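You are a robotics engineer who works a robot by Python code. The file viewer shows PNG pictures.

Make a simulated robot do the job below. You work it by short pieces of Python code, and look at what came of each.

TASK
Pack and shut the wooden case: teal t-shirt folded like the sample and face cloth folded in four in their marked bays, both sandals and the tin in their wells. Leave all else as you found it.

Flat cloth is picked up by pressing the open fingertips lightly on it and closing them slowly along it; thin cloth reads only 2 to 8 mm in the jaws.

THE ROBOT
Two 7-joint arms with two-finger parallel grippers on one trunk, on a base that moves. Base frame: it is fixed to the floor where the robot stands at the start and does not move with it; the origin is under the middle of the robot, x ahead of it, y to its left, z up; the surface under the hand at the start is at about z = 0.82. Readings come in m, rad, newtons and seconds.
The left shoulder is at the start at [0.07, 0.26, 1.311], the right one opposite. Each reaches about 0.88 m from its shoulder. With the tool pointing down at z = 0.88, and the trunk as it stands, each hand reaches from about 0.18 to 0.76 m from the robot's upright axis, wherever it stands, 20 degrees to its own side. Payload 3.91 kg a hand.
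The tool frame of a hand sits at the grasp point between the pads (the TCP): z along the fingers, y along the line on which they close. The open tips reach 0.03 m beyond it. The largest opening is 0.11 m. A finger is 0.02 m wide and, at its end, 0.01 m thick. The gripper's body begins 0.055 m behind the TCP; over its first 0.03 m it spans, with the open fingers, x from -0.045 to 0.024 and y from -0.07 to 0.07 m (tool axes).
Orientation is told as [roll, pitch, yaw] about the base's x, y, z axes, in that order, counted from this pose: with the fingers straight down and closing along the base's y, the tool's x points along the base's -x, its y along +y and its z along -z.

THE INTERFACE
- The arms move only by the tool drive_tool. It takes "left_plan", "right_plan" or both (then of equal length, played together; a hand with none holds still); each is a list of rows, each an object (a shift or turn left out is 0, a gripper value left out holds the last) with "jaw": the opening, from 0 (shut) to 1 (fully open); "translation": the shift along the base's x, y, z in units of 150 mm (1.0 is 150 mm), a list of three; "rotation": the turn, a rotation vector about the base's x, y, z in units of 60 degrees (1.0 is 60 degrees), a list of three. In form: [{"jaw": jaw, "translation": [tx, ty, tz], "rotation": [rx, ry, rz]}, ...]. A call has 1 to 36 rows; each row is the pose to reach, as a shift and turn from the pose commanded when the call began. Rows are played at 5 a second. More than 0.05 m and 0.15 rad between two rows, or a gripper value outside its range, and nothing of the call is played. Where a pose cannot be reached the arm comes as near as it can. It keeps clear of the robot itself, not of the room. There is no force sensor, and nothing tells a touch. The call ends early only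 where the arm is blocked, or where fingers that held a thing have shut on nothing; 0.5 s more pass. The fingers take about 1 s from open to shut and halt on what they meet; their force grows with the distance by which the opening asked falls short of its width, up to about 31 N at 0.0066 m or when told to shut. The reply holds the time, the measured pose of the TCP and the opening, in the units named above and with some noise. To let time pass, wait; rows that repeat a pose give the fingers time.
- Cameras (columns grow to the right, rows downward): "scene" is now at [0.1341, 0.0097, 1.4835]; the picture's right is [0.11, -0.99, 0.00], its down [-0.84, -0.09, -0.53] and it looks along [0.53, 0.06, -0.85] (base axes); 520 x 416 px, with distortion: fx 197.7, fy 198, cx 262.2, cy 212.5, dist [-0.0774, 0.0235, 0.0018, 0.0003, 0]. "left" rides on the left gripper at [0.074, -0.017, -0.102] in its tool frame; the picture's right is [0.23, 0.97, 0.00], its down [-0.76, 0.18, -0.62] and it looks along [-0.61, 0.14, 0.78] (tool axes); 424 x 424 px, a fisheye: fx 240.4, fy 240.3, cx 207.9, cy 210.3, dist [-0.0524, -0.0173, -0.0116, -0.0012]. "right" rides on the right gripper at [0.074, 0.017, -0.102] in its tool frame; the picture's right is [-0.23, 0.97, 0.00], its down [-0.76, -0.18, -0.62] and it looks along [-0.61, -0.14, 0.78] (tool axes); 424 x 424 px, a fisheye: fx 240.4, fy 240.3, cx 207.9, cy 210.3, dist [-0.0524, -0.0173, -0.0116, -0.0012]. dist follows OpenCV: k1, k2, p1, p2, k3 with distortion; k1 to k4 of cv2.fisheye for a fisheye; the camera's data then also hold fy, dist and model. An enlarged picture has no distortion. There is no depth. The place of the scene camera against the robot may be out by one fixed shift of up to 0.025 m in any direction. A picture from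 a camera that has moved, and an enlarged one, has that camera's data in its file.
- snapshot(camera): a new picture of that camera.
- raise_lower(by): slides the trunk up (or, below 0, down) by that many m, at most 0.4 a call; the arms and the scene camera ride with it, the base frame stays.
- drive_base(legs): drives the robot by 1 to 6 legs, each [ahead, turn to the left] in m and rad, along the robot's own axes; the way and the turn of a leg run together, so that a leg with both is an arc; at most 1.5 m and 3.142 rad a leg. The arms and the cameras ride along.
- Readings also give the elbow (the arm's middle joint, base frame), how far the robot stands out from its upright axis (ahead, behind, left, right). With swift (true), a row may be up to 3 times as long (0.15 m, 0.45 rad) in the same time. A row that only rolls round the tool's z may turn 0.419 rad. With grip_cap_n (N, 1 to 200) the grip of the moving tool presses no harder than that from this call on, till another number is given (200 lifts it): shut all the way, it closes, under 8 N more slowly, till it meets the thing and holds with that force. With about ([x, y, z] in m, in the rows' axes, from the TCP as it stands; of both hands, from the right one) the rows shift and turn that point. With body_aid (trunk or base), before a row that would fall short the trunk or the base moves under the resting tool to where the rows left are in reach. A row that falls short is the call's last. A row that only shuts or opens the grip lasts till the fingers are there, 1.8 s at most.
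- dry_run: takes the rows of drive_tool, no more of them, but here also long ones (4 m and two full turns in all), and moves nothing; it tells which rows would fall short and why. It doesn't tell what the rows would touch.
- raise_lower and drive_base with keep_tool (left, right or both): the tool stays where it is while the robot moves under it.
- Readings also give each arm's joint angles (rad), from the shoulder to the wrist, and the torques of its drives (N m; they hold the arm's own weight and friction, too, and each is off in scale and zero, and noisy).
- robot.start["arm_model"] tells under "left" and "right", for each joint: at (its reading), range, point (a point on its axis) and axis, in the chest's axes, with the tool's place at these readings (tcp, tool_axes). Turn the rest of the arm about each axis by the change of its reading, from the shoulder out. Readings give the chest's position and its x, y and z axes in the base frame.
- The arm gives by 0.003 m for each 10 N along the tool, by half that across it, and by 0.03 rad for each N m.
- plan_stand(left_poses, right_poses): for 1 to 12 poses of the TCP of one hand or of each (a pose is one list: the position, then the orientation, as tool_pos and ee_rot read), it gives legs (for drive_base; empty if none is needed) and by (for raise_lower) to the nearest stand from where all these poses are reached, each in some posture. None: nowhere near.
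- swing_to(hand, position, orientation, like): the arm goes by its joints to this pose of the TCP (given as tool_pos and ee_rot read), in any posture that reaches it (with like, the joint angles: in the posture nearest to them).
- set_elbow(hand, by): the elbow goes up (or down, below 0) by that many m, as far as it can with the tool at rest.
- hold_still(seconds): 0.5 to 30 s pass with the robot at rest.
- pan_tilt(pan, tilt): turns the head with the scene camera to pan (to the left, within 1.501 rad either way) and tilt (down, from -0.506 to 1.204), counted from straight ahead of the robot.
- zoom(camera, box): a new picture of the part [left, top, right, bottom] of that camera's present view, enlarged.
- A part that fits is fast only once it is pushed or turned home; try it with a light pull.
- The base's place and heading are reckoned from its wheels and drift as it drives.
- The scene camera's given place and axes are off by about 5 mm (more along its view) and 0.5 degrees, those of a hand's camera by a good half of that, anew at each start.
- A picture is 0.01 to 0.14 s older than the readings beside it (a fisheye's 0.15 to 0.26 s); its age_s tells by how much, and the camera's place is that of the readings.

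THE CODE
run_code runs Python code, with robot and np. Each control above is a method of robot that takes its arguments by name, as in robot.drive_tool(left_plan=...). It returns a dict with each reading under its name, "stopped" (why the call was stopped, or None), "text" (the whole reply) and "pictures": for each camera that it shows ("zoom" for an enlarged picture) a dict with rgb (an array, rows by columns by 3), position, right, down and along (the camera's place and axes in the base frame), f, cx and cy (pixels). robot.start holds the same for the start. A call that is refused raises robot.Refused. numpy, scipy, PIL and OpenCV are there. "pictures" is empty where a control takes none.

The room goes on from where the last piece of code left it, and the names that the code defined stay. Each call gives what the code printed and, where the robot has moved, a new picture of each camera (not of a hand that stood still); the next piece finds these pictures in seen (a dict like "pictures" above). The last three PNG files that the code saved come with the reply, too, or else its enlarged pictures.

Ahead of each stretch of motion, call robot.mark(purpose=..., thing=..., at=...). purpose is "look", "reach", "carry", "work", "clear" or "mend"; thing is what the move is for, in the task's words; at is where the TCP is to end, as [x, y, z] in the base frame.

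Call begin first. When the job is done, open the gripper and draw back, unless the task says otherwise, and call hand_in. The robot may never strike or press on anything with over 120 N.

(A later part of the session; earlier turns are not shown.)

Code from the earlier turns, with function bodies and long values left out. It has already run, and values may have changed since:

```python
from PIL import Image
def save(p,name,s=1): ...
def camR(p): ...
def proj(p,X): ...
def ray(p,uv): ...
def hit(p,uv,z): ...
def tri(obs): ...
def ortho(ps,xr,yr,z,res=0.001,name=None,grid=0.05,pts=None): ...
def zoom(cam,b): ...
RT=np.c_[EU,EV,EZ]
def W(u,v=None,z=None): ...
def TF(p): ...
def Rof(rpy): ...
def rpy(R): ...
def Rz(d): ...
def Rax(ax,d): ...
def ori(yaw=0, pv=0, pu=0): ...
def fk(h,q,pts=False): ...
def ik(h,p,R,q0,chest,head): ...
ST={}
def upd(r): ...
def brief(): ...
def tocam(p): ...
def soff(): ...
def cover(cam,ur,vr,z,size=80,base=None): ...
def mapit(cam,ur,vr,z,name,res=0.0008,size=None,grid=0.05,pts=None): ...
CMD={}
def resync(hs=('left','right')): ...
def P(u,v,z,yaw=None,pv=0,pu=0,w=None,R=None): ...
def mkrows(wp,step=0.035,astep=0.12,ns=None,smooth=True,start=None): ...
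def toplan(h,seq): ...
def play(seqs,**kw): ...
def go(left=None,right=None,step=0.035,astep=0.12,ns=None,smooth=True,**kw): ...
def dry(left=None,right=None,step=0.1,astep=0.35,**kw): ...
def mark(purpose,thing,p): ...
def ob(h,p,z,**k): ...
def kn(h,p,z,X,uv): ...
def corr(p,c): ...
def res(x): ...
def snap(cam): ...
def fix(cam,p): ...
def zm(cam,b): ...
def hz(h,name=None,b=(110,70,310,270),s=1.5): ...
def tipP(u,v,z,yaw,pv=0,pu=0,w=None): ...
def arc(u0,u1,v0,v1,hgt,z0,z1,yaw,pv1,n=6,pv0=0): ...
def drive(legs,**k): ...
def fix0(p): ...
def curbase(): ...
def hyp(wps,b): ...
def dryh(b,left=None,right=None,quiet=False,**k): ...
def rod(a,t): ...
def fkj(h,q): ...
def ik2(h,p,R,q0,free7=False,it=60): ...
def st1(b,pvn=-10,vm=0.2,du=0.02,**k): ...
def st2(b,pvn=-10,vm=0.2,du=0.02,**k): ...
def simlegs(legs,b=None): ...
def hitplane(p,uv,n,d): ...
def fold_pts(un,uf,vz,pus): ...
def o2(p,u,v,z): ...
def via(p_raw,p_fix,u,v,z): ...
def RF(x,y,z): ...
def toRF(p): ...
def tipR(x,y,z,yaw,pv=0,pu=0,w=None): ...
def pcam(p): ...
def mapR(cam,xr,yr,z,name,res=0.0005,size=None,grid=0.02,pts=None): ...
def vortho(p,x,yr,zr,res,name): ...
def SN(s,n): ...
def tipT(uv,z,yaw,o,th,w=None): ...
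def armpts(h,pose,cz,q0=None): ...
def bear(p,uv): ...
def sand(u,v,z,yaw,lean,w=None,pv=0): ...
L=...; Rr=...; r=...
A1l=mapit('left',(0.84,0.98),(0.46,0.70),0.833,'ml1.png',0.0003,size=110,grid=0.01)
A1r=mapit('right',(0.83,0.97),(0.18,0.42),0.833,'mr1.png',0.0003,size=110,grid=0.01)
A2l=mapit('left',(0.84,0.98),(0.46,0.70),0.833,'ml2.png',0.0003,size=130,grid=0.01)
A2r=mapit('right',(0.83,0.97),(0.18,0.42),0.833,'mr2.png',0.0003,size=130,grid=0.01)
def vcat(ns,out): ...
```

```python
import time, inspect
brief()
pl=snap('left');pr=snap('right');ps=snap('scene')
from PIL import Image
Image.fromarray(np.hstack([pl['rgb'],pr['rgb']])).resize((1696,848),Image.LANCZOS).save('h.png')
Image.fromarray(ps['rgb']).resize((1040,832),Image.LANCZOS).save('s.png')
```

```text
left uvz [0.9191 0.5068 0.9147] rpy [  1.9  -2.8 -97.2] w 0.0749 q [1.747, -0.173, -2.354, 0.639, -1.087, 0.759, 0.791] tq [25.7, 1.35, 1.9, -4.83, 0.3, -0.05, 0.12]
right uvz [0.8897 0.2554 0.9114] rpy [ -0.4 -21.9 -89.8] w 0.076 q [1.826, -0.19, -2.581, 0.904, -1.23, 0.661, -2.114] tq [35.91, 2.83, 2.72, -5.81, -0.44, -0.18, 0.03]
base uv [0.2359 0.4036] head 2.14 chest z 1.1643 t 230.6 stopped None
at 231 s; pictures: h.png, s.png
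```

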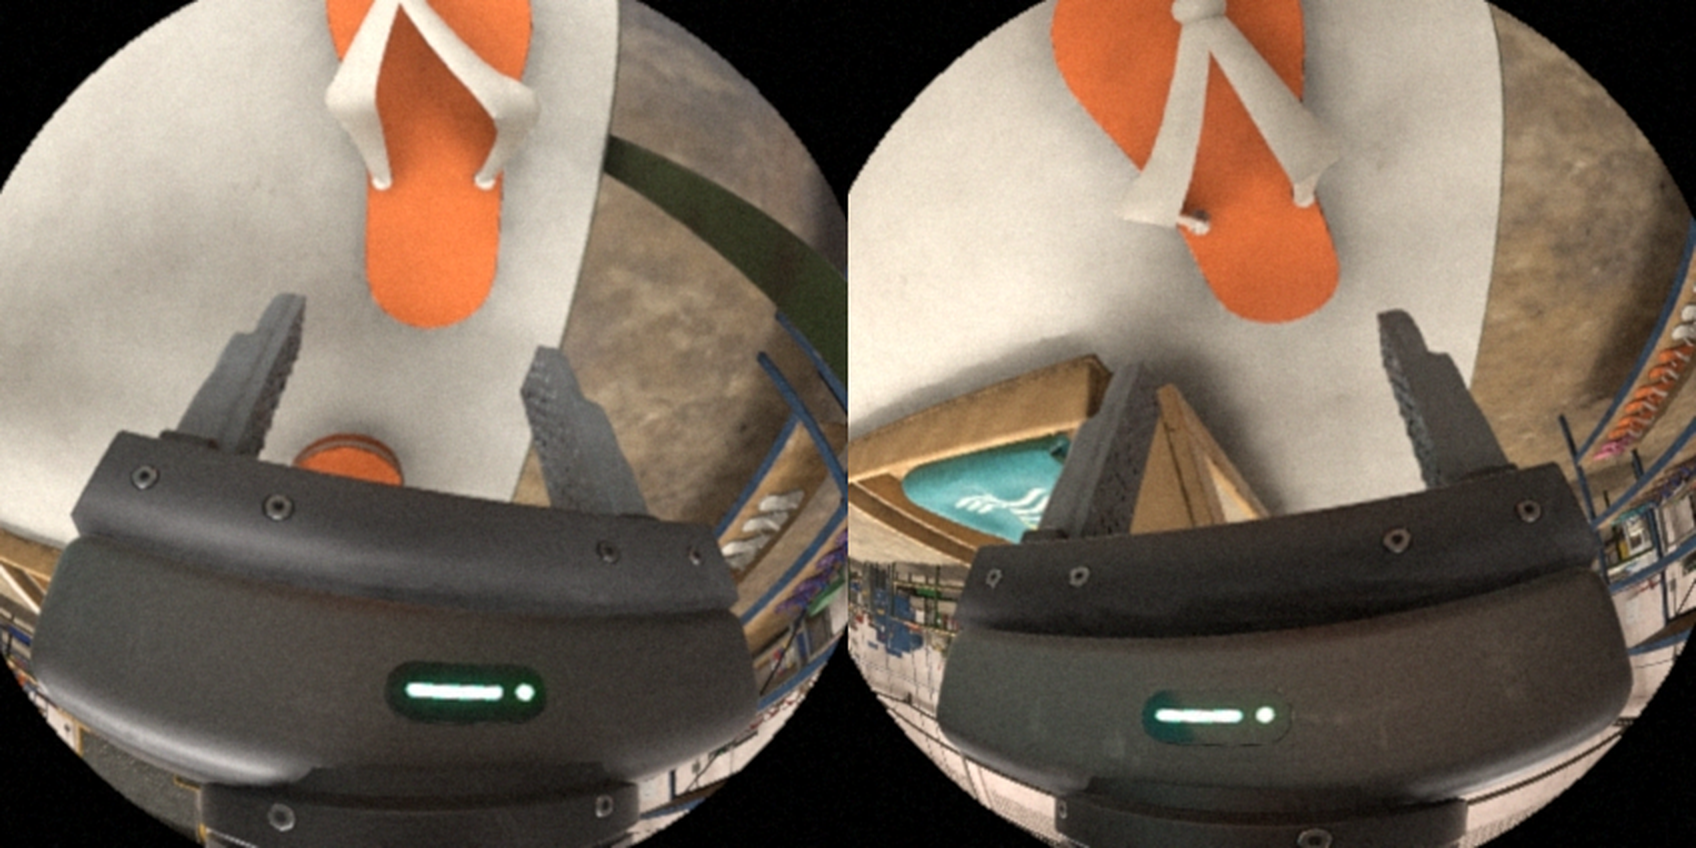

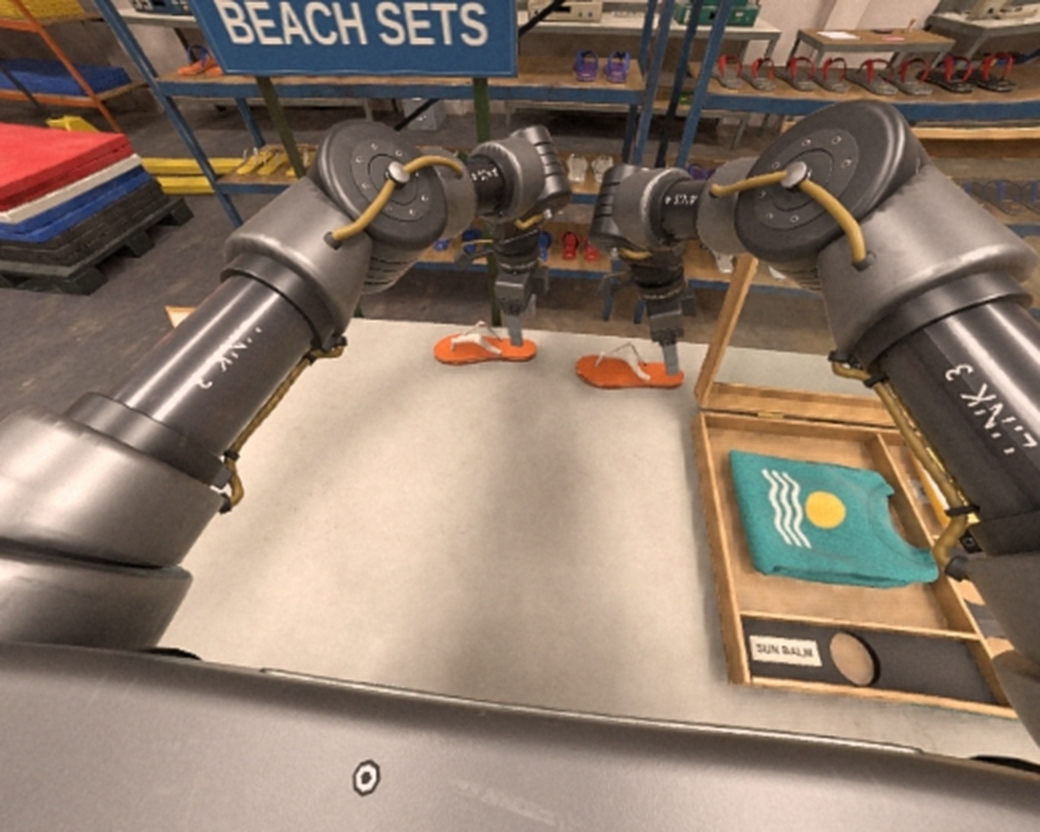

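```python
L=sand(0.926,0.511,0.8255,-96,3,pv=-2,w=0.072);R=sand(0.8955,0.238,0.828,-92,22,w=0.072)
r=dry(left=[L],right=[R]);print(r['text'][:300])
if 'every row' in r['text']:
    mark('reach','sandals',L)
    go(left=[sand(0.925,0.510,0.85,-96,3,pv=-2),L],right=[sand(0.895,0.24,0.85,-92,22),R],step=0.02,ns=[2,3])
    brief()
    a=zm('left',(90,40,330,280));b=zm('right',(90,40,330,280))
    Image.fromarray(np.hstack([a['rgb'],b['rgb']])).save('h.png')
```

```text
1 rows: every row is in reach
every row is in reach
left err mm [ 0.1  0.3 -0.7] deg [ 0.29 -0.21 -0.  ]
right err mm [-0.4 -0.1 -1.4] deg [ 0.22 -0.11 -0.07]
left uvz [0.9252 0.513  0.8547] rpy [  2.2  -2.7 -96. ] w 0.0718 q [1.62, -0.201, -2.426, 0.525, -1.004, 0.757, 0.812] tq [26.83, 1.36, 1.71, -4.63, 0.26, 0.0, 0.1]
right uvz [0.8955 0.2491 0.8544] rpy [  0.1 -21.8 -92.1] w 0.073 q [1.672, -0.201, -2.581, 0.737, -1.246, 0.609, -2.147] tq [35.86, 1.65, 2.58, -5.96, -0.49, -0.2, 0.06]
base uv [0.2358 0.4036] head 2.14 chest z 1.1643 t 232.0 stopped None
at 232 s; pictures: scene, right, left, h.png
```

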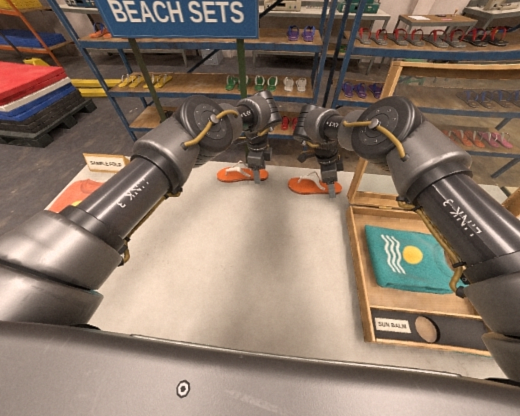

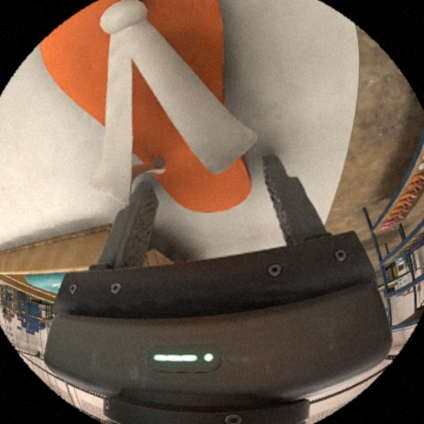

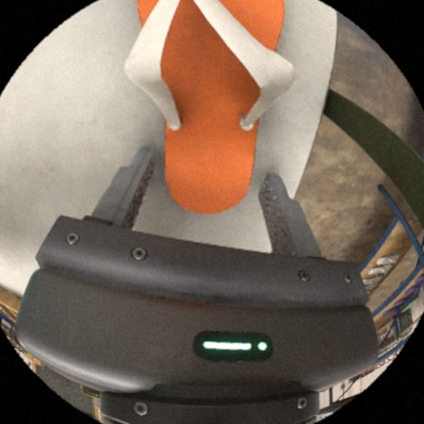

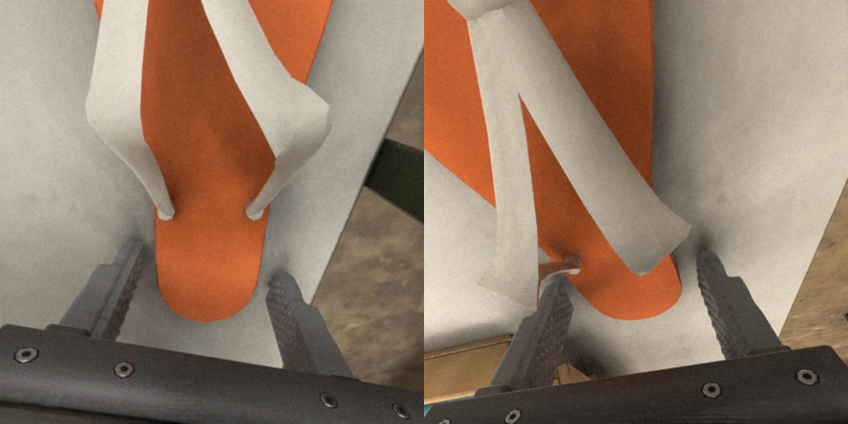

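```python
L=(CMD['left'][0].copy(),CMD['left'][1],0.0);R=(CMD['right'][0].copy(),CMD['right'][1],0.0)
go(left=[L],right=[R],ns=[4],grip_cap_n=25)
brief()
a=zm('left',(90,40,330,280));b=zm('right',(90,40,330,280))
Image.fromarray(np.hstack([a['rgb'],b['rgb']])).save('h.png')
```

```text
left err mm [ 0.3  0.6 -0.6] deg [0.2  0.09 0.1 ]
right err mm [-0.6 -0.2 -0.8] deg [ 0.11 -0.   -0.  ]
left uvz [0.9254 0.5132 0.8548] rpy [  1.9  -2.8 -95.9] w 0.0388 q [1.616, -0.206, -2.443, 0.513, -0.998, 0.777, 0.815] tq [26.47, 1.05, 1.7, -4.68, 0.31, 0.07, 0.08]
right uvz [0.8953 0.2491 0.855 ] rpy [  0.  -21.9 -92. ] w 0.0279 q [1.672, -0.201, -2.578, 0.733, -1.253, 0.607, -2.152] tq [34.8, -0.05, 2.12, -5.8, -0.63, -0.18, 0.05]
base uv [0.2359 0.4036] head 2.14 chest z 1.1643 t 234.6 stopped None
at 235 s; pictures: scene, right, left, h.png
```

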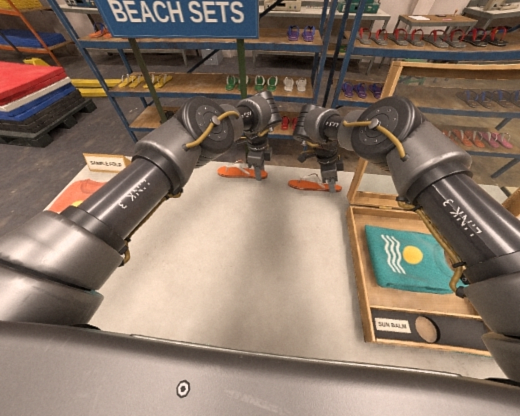

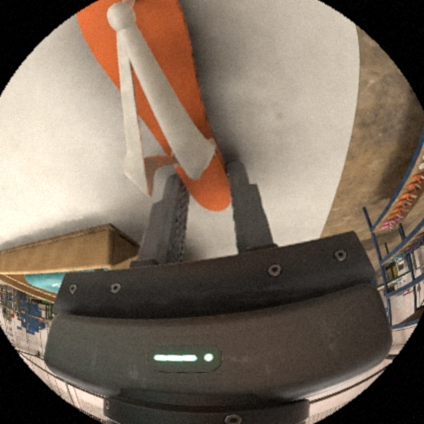

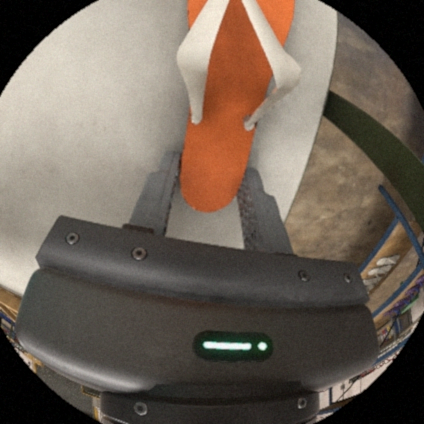

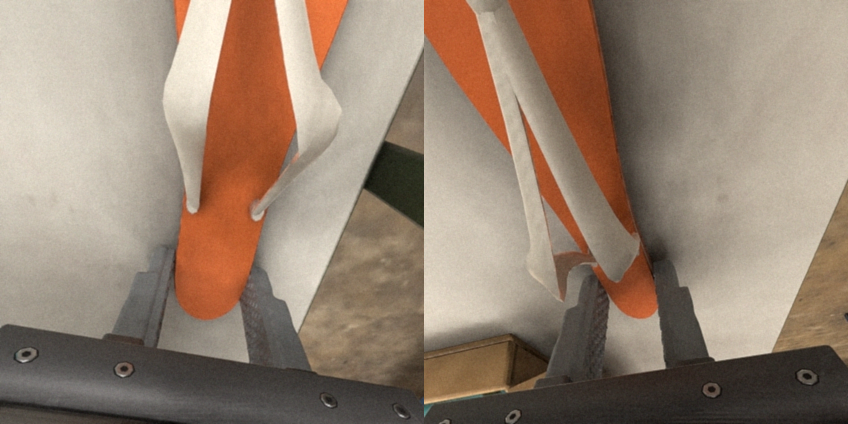

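```python
z=zm('scene',(205,135,355,215));save(z,'s.png',2)
a=zm('left',(110,0,330,220));b=zm('right',(70,0,290,220))
Image.fromarray(np.hstack([a['rgb'],b['rgb']])).resize((1696,848),Image.LANCZOS).save('h.png')
```

```text
at 235 s; pictures: s.png, h.png
```

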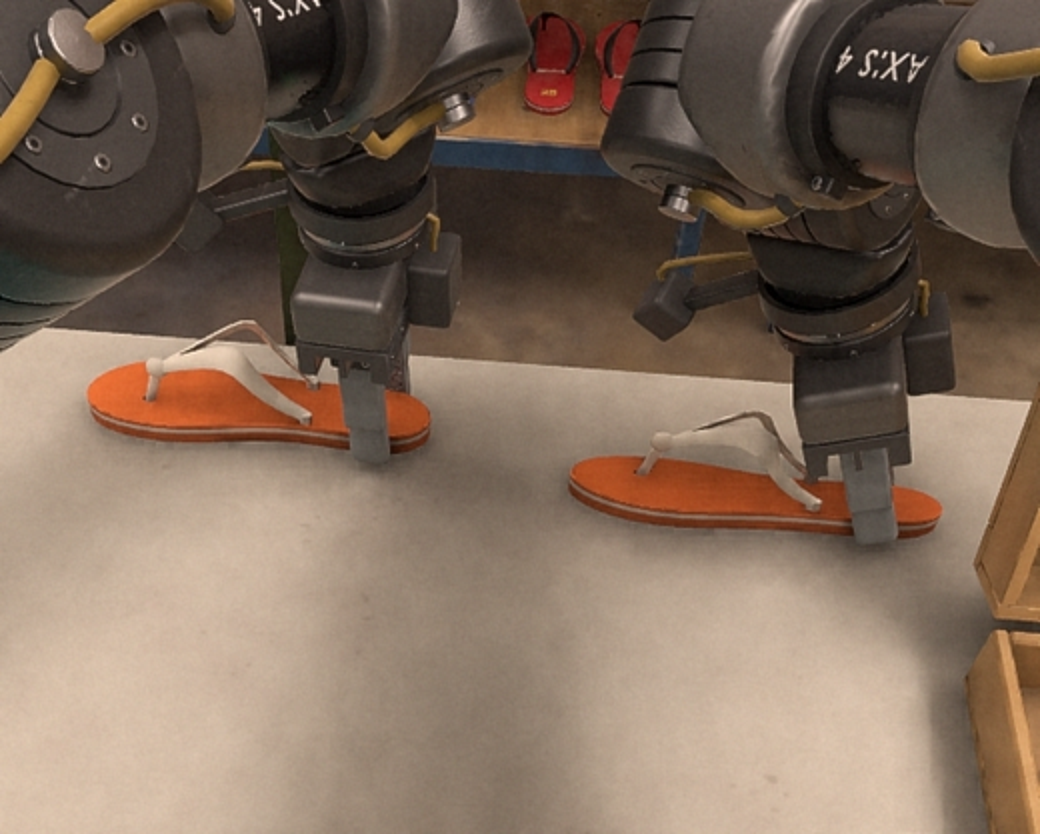

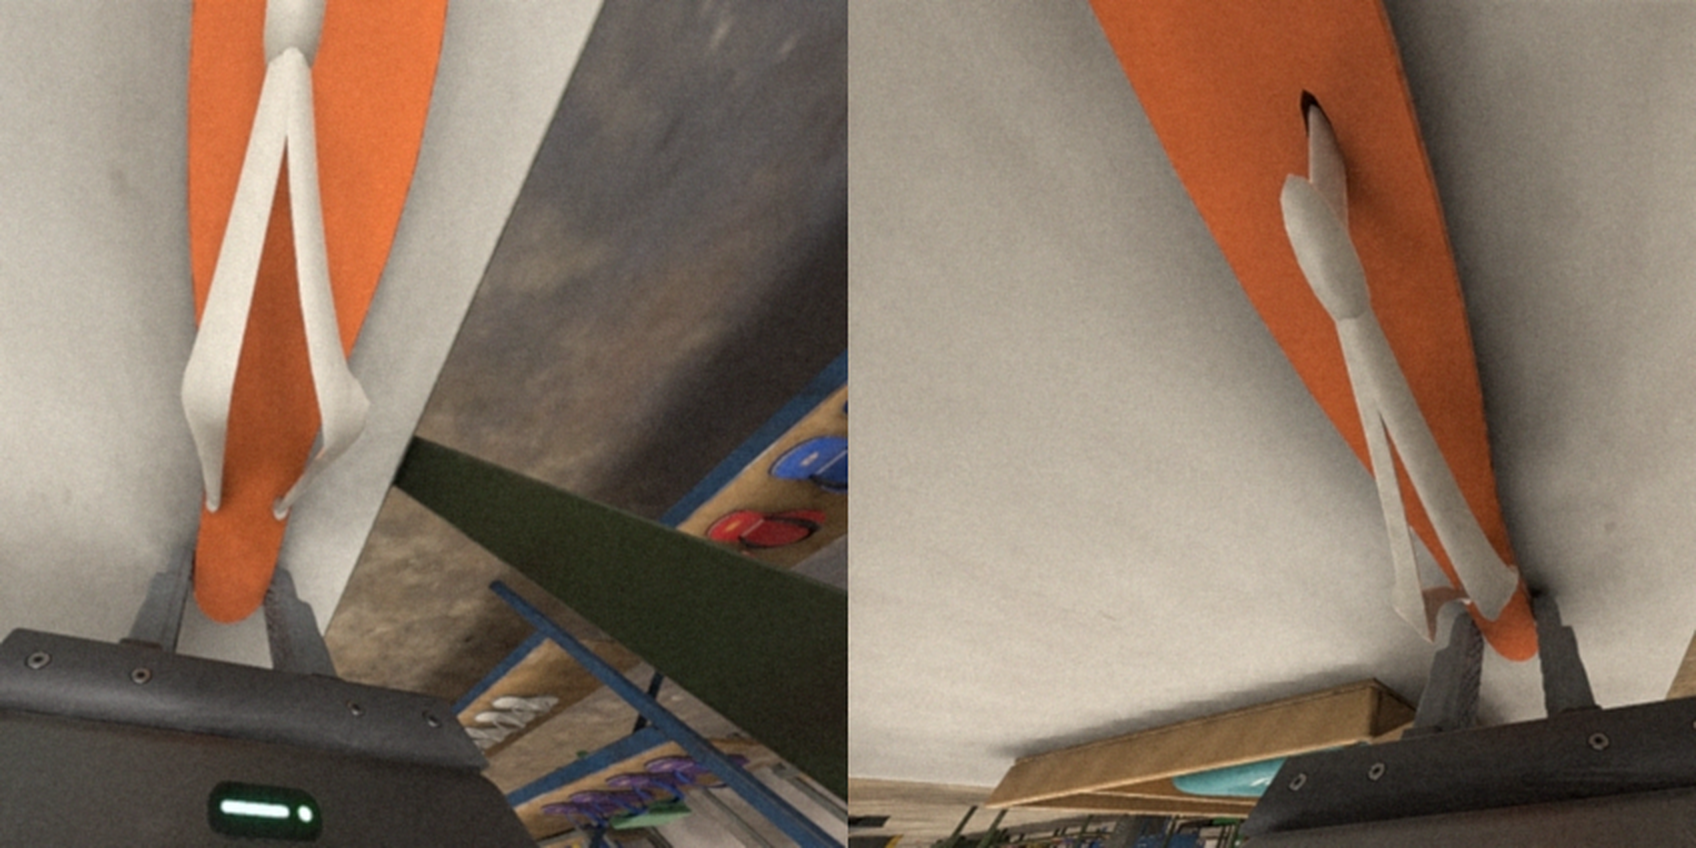

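```python
L=sand(0.926,0.511,0.8255,-96,3,pv=-2,w=0.041);R=sand(0.8955,0.238,0.828,-92,22,w=0.041)
go(left=[L],right=[R],ns=[3])
brief()
z=zm('scene',(205,135,355,215));save(z,'s.png',2)
```

```text
left err mm [-0.2  0.4 -0.3] deg [0.2  0.09 0.1 ]
right err mm [-0.3 -0.2 -1. ] deg [ 0.11 -0.   -0.  ]
left uvz [0.925  0.5131 0.8551] rpy [  1.9  -2.8 -95.9] w 0.0429 q [1.618, -0.204, -2.44, 0.517, -1.002, 0.775, 0.813] tq [26.13, 0.34, 1.31, -5.05, 0.13, 0.05, 0.08]
right uvz [0.8956 0.249  0.8548] rpy [  0.  -21.9 -92. ] w 0.0416 q [1.67, -0.202, -2.581, 0.73, -1.253, 0.611, -2.155] tq [35.7, 1.49, 2.57, -5.91, -0.45, -0.18, 0.09]
base uv [0.2359 0.4036] head 2.14 chest z 1.1643 t 236.7 stopped None
at 237 s; pictures: scene, right, left, s.png
```

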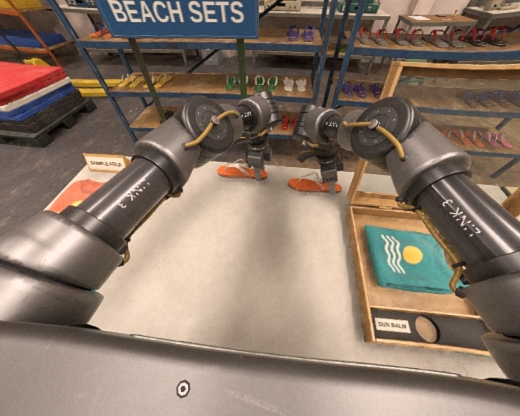

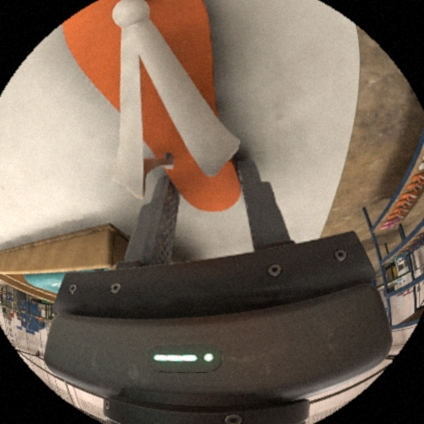

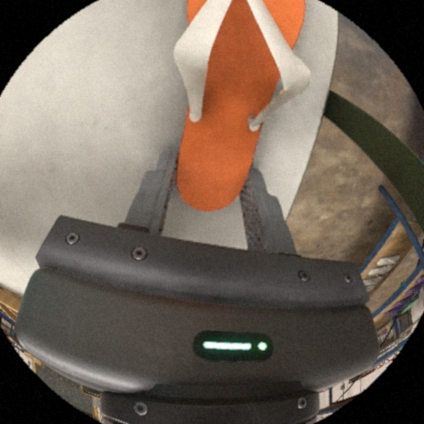

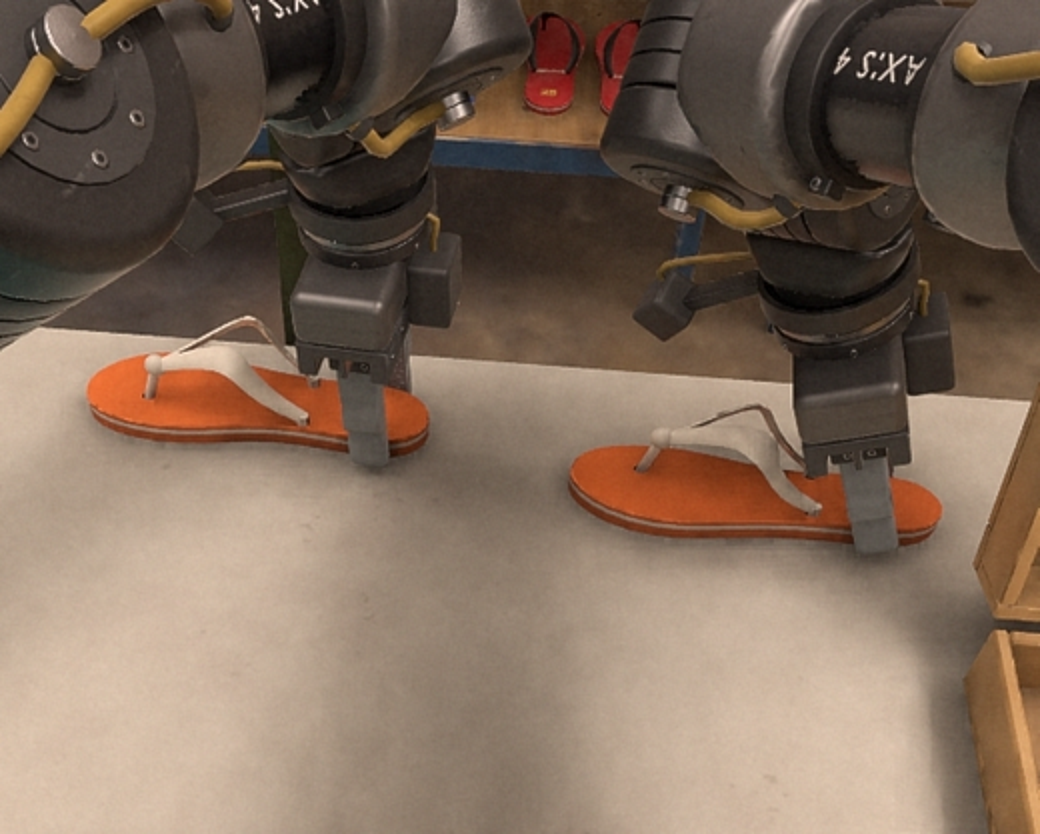

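```python
L1=sand(0.922,0.512,0.84,-96,3,pv=-2,w=0.041);R1=sand(0.892,0.24,0.843,-92,22,w=0.0375)
L2=sand(0.895,0.525,0.865,-96,3,pv=-2,w=0.041);R2=sand(0.865,0.255,0.868,-92,22,w=0.0375)
mark('carry','sandals',L2)
go(left=[L1,L2],right=[R1,R2],step=0.012,ns=[4,4])
brief()
z=zm('scene',(195,135,355,225));save(z,'s.png',2)
```

```text
left err mm [-0.5  0.2 -0.2] deg [ 0.08 -0.01  0.1 ]
right err mm [-0.5  0.8 -0.4] deg [-0.12 -0.1   0.04]
left uvz [0.8937 0.5269 0.8947] rpy [  2.   -2.9 -95.9] w 0.0429 q [1.747, -0.009, -2.159, 0.92, -1.121, 0.497, 0.864] tq [27.01, 0.97, 4.12, -3.49, 0.09, 0.1, 0.04]
right uvz [0.8649 0.267  0.8954] rpy [  0.1 -22.1 -92. ] w 0.0384 q [1.803, -0.141, -2.412, 1.002, -1.319, 0.503, -2.033] tq [34.8, 3.18, 4.11, -5.9, -0.8, -0.11, -0.04]
base uv [0.2359 0.4036] head 2.14 chest z 1.1643 t 238.7 stopped None
at 239 s; pictures: scene, right, left, s.png
```

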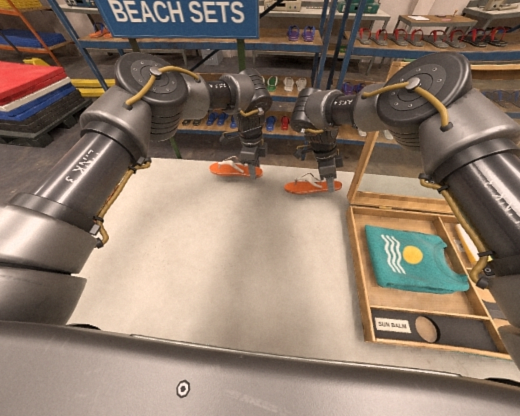

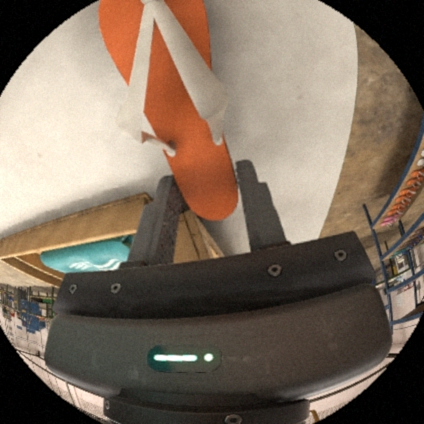

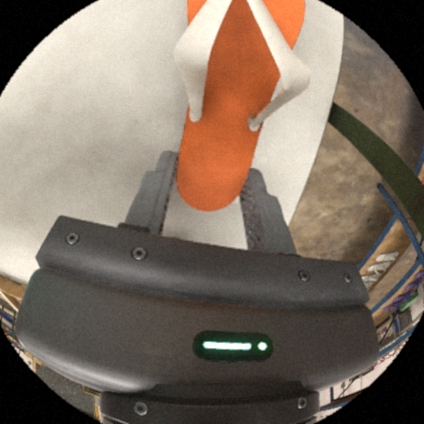

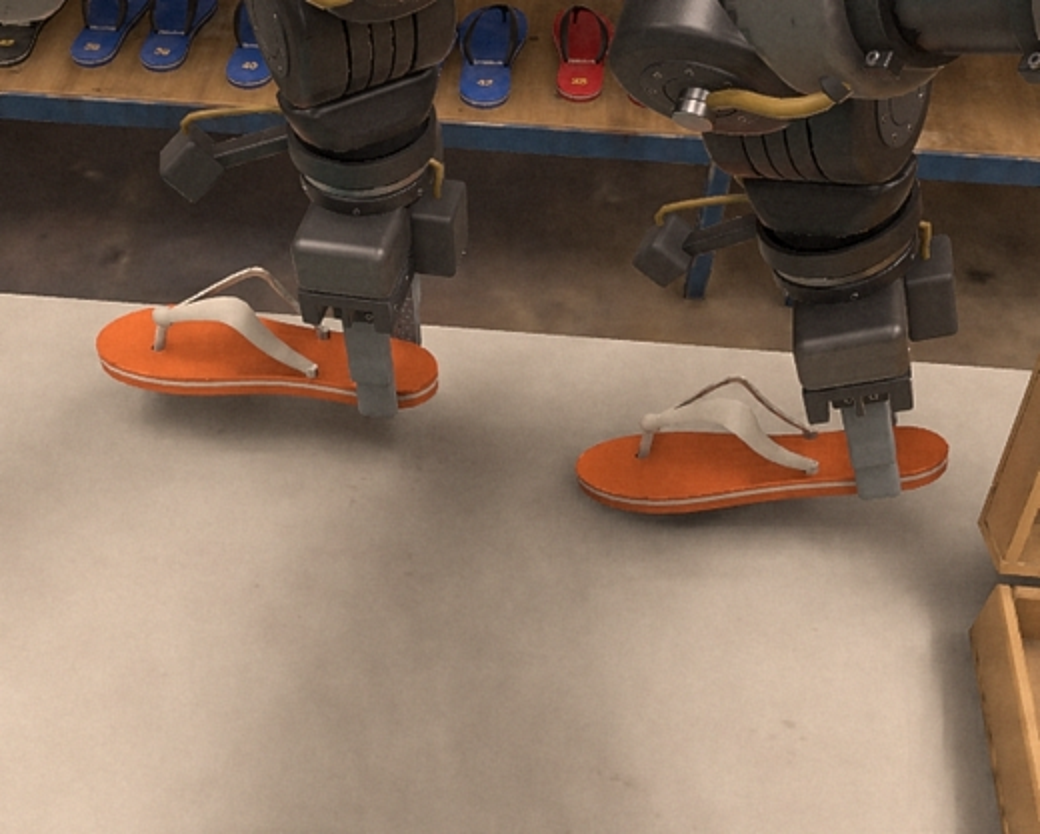

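```python
R1=sand(0.856,0.275,0.843,-92,11,w=0.0375);R2=sand(0.852,0.283,0.828,-92,3,w=0.0375);R3=sand(0.852,0.284,0.8255,-92,3,w=0.062)
L1=sand(0.875,0.545,0.872,-96,3,pv=-2);L2=sand(0.865,0.555,0.875,-96,3,pv=-2)
r=dry(left=[L1,L2,L2],right=[R1,R2,R3]);print(r['text'][:300])
if 'every row' in r['text']:
    mark('mend','sandal',R3)
    go(left=[L1,L2,L2],right=[R1,R2,R3],step=0.015,ns=[3,3,3])
    brief()
    z=zm('scene',(185,135,345,225));save(z,'s.png',2)
    hz('right','h.png',(90,40,330,280),2)
```

```text
3 rows: every row is in reach
every row is in reach
left err mm [ 0.2  0.1 -0.6] deg [0.09 0.1  0.1 ]
right err mm [ 0.1 -0.2 -0.7] deg [ 0.42 -0.01  0.11]
left uvz [0.8643 0.5568 0.9043] rpy [  1.9  -2.9 -95.9] w 0.0429 q [1.801, 0.141, -2.108, 1.199, -1.108, 0.394, 0.956] tq [25.45, 0.73, 5.31, -2.82, 0.16, 0.0, 0.09]
right uvz [0.8522 0.2854 0.8548] rpy [  0.   -2.6 -91.9] w 0.0623 q [1.74, 0.12, -2.166, 1.243, -1.115, 0.321, -1.927] tq [33.88, -0.46, 6.58, -4.1, 0.1, 0.01, -0.03]
base uv [0.2359 0.4036] head 2.14 chest z 1.1657 t 240.8 stopped None
at 241 s; pictures: scene, right, left, s.png, h.png
```

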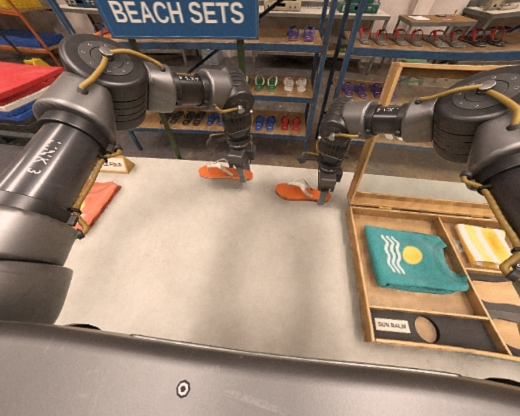

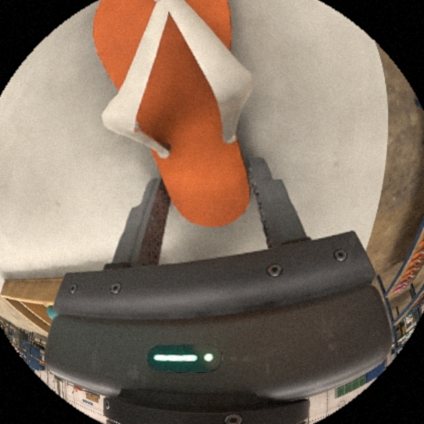

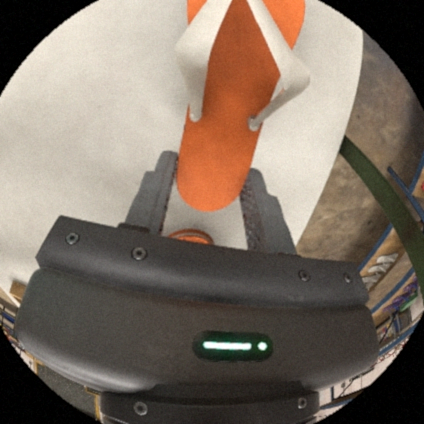

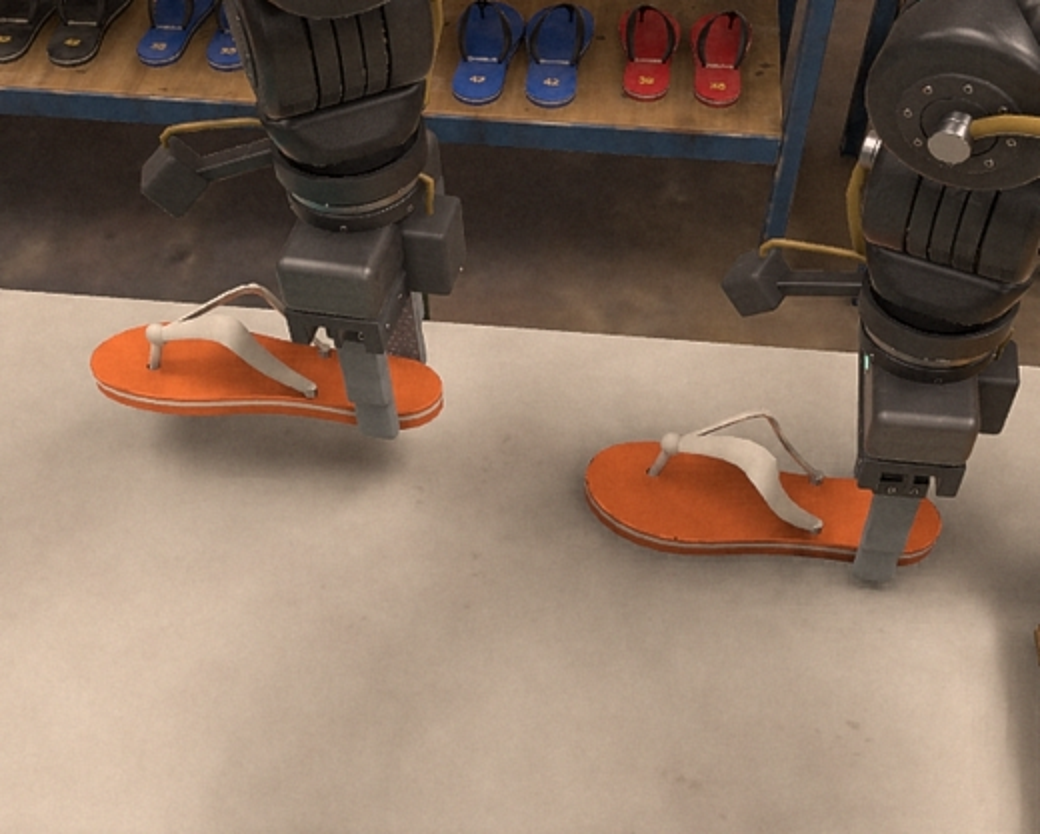

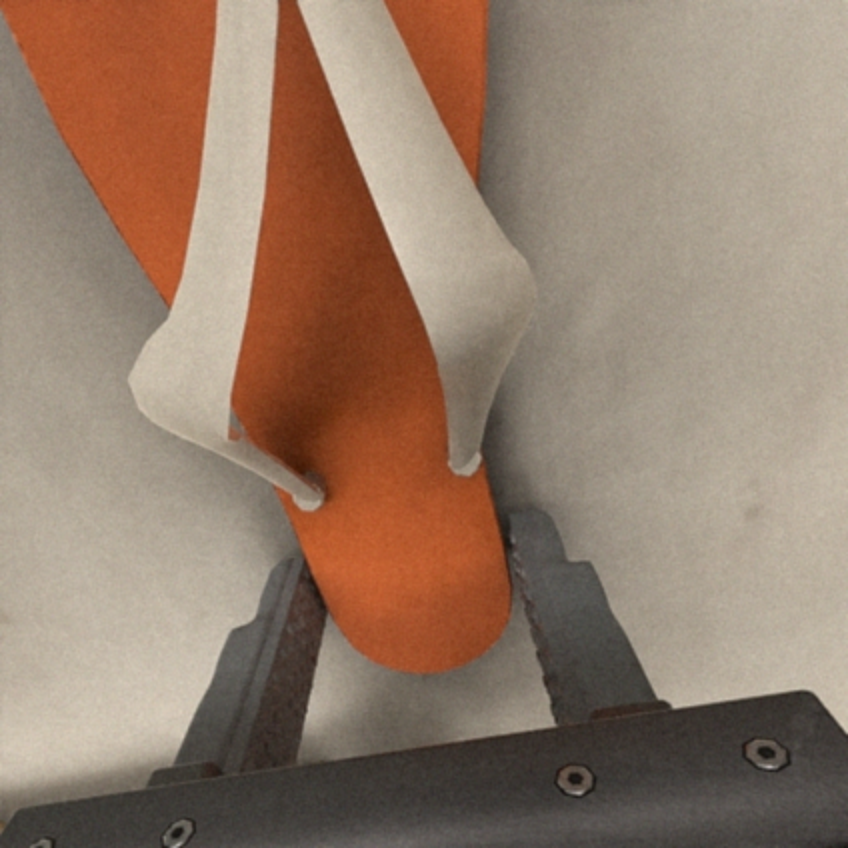

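```python
time.sleep(0.5)
zs=zm('scene',(268,165,348,229));save(zs,'s.png',2)
zr=zm('right',(90,40,330,280));save(zr,'h.png',2)
print(zs['rgb'].shape,zr['rgb'].shape)
zl=zm('left',(140,170,250,280));save(zl,'l.png',2)
```

```text
(417, 520, 3) (424, 424, 3)
at 241 s; pictures: s.png, h.png, l.png
```

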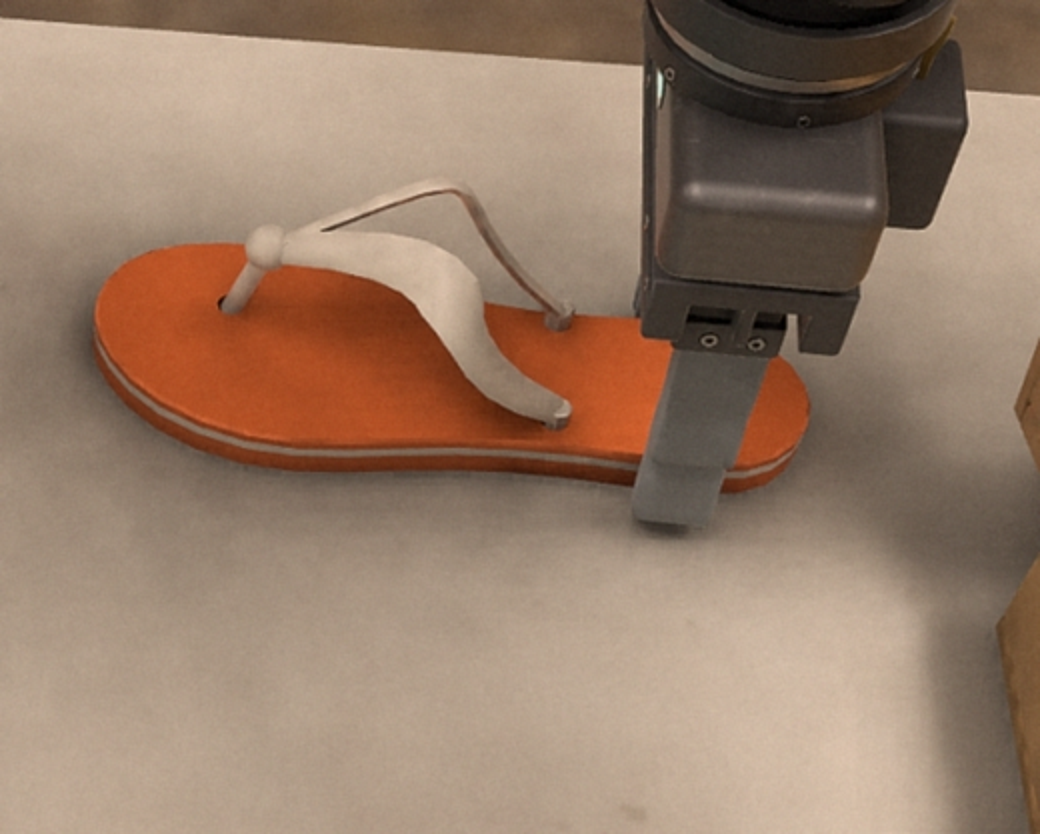

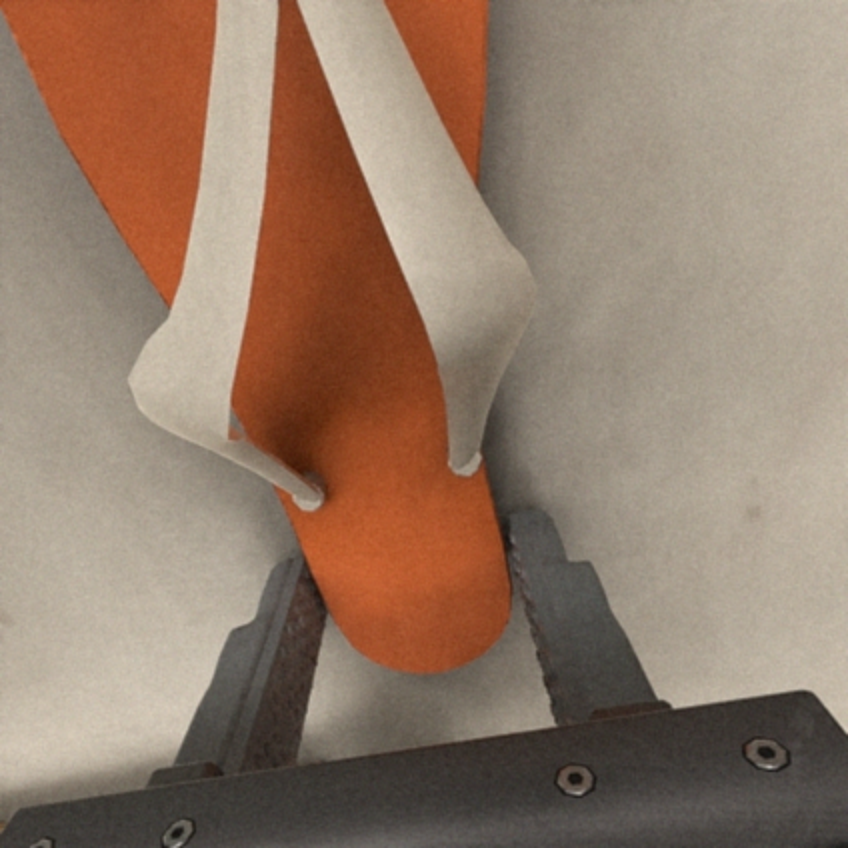

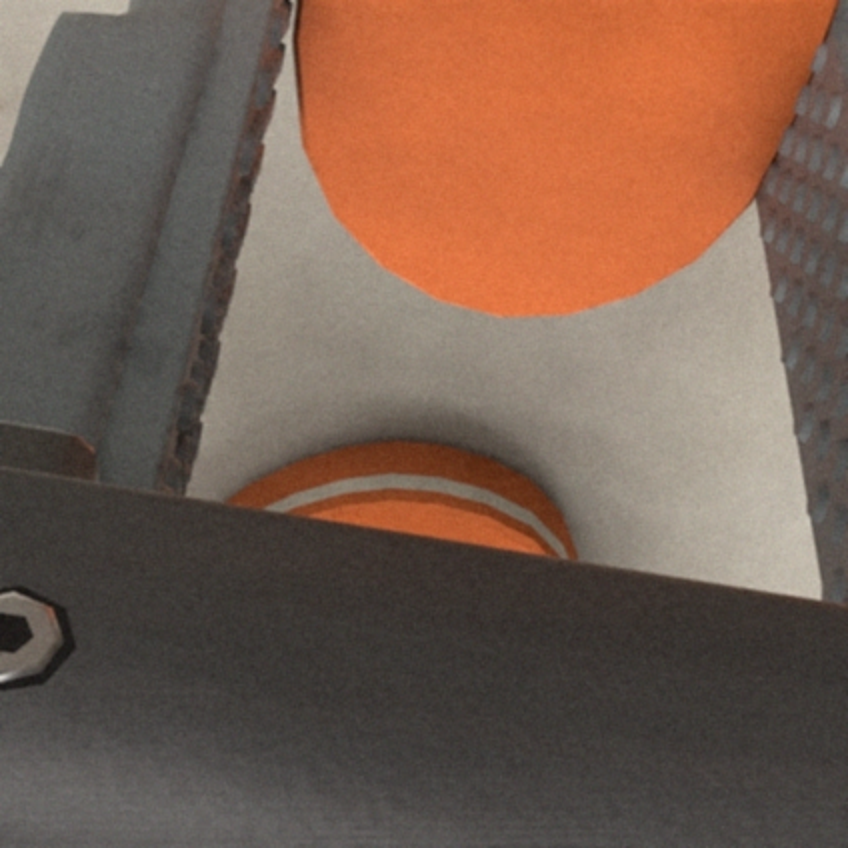

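```python
for a,b in (((559,408),(308,497)),((562,309),(464,463))):
    print(tri([(zs,np.array(a)/2),(zr,np.array(b)/2)]))
# left hand's sandal for comparison
zs2=zm('scene',(188,145,268,209));zl2=zm('left',(90,40,330,280));save(zs2,'s.png',2);save(zl2,'l.png',2)
print(TF(ST['right_tool_pos']))
for z in (0.832,0.842):
    print(z,hit(zr,np.array([[425,672],[302,560],[508,560]])/2,z))
```

```text
(array([0.8376, 0.3168, 0.8405]), [0.0010538398838972046, 0.0010538398838973299])
(array([0.8729, 0.316 , 0.8418]), [0.0011038490032041829, 0.0011038490032041846])
[0.8522 0.2854 0.8548]
0.832 [[0.8476 0.2497 0.832 ]
 [0.8266 0.2979 0.832 ]
 [0.8784 0.2838 0.832 ]]
0.842 [[0.8497 0.2594 0.842 ]
 [0.8305 0.3037 0.842 ]
 [0.878  0.2907 0.842 ]]
at 241 s; pictures: s.png, l.png
```

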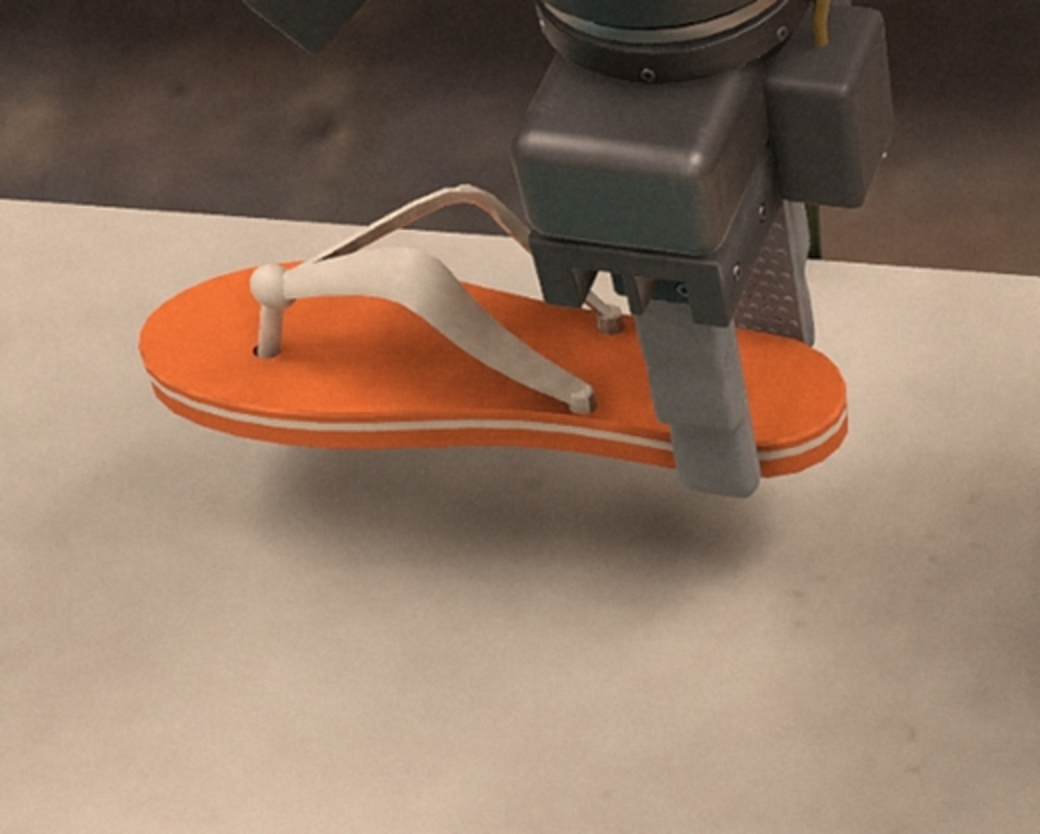

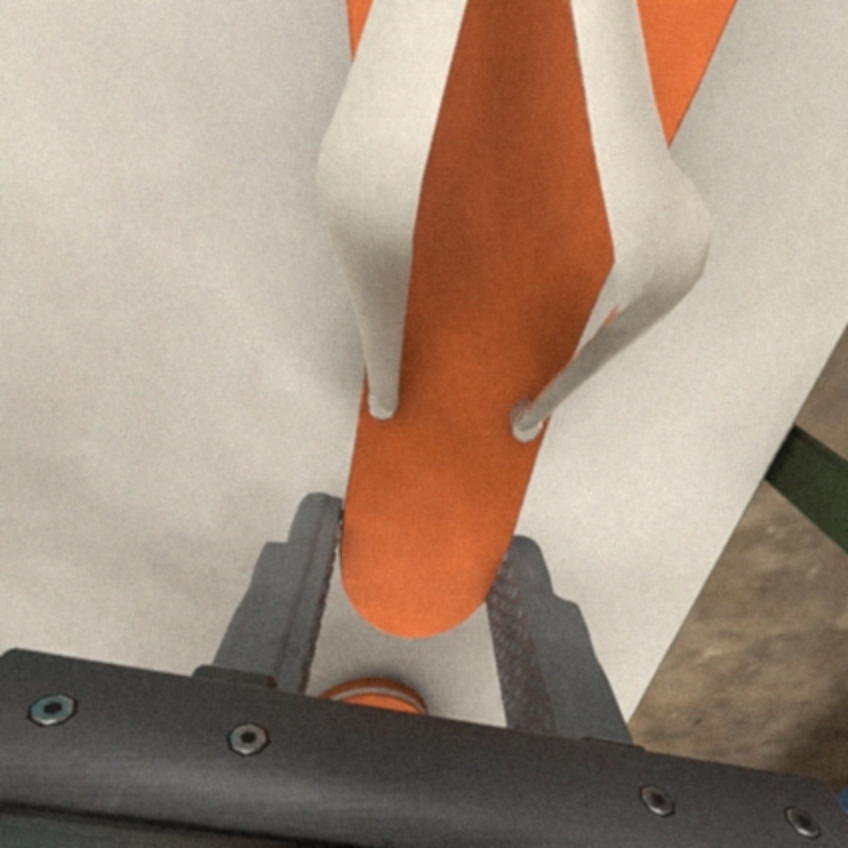

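```python
for a,b in (((582,395),(381,406)),((610,312),(527,428))):
    print(tri([(zs2,np.array(a)/2),(zl2,np.array(b)/2)]))
R3=sand(0.852,0.285,0.825,-92,3,w=0.0375)
mark('reach','sandal',R3)
go(right=[R3],ns=[5]);print(ST['right_width'])
R4=sand(0.849,0.287,0.84,-92,3);R5=sand(0.835,0.292,0.872,-92,3)
mark('carry','sandals',R5)
go(right=[R4,R5],step=0.012,ns=[3,3])
brief()
z=zm('scene',(185,135,345,225));save(z,'s.png',2)
```

```text
(array([0.8535, 0.5956, 0.8877]), [0.0016856819723386112, 0.0016856819723385153])
(array([0.8846, 0.5949, 0.8888]), [0.0020352960276399565, 0.0020352960276398503])
right err mm [ 0.4 -0.4 -0.8] deg [ 0.19 -0.01  0.11]
0.0372
right err mm [-0.2  0.4 -1.3] deg [ 0.19 -0.01  0.11]
left uvz [0.8643 0.5569 0.9043] rpy [  1.9  -2.9 -95.9] w 0.0429 q [1.801, 0.141, -2.11, 1.197, -1.108, 0.394, 0.956] tq [25.67, 1.38, 5.67, -2.5, 0.16, -0.06, 0.07]
right uvz [0.8349 0.294  0.9007] rpy [  0.   -2.8 -91.9] w 0.0372 q [1.827, 0.141, -2.11, 1.36, -1.176, 0.335, -1.859] tq [33.7, 1.76, 8.2, -3.31, 0.06, 0.03, 0.05]
base uv [0.2358 0.4036] head 2.14 chest z 1.1657 t 249.5 stopped None
at 250 s; pictures: scene, right, s.png
```

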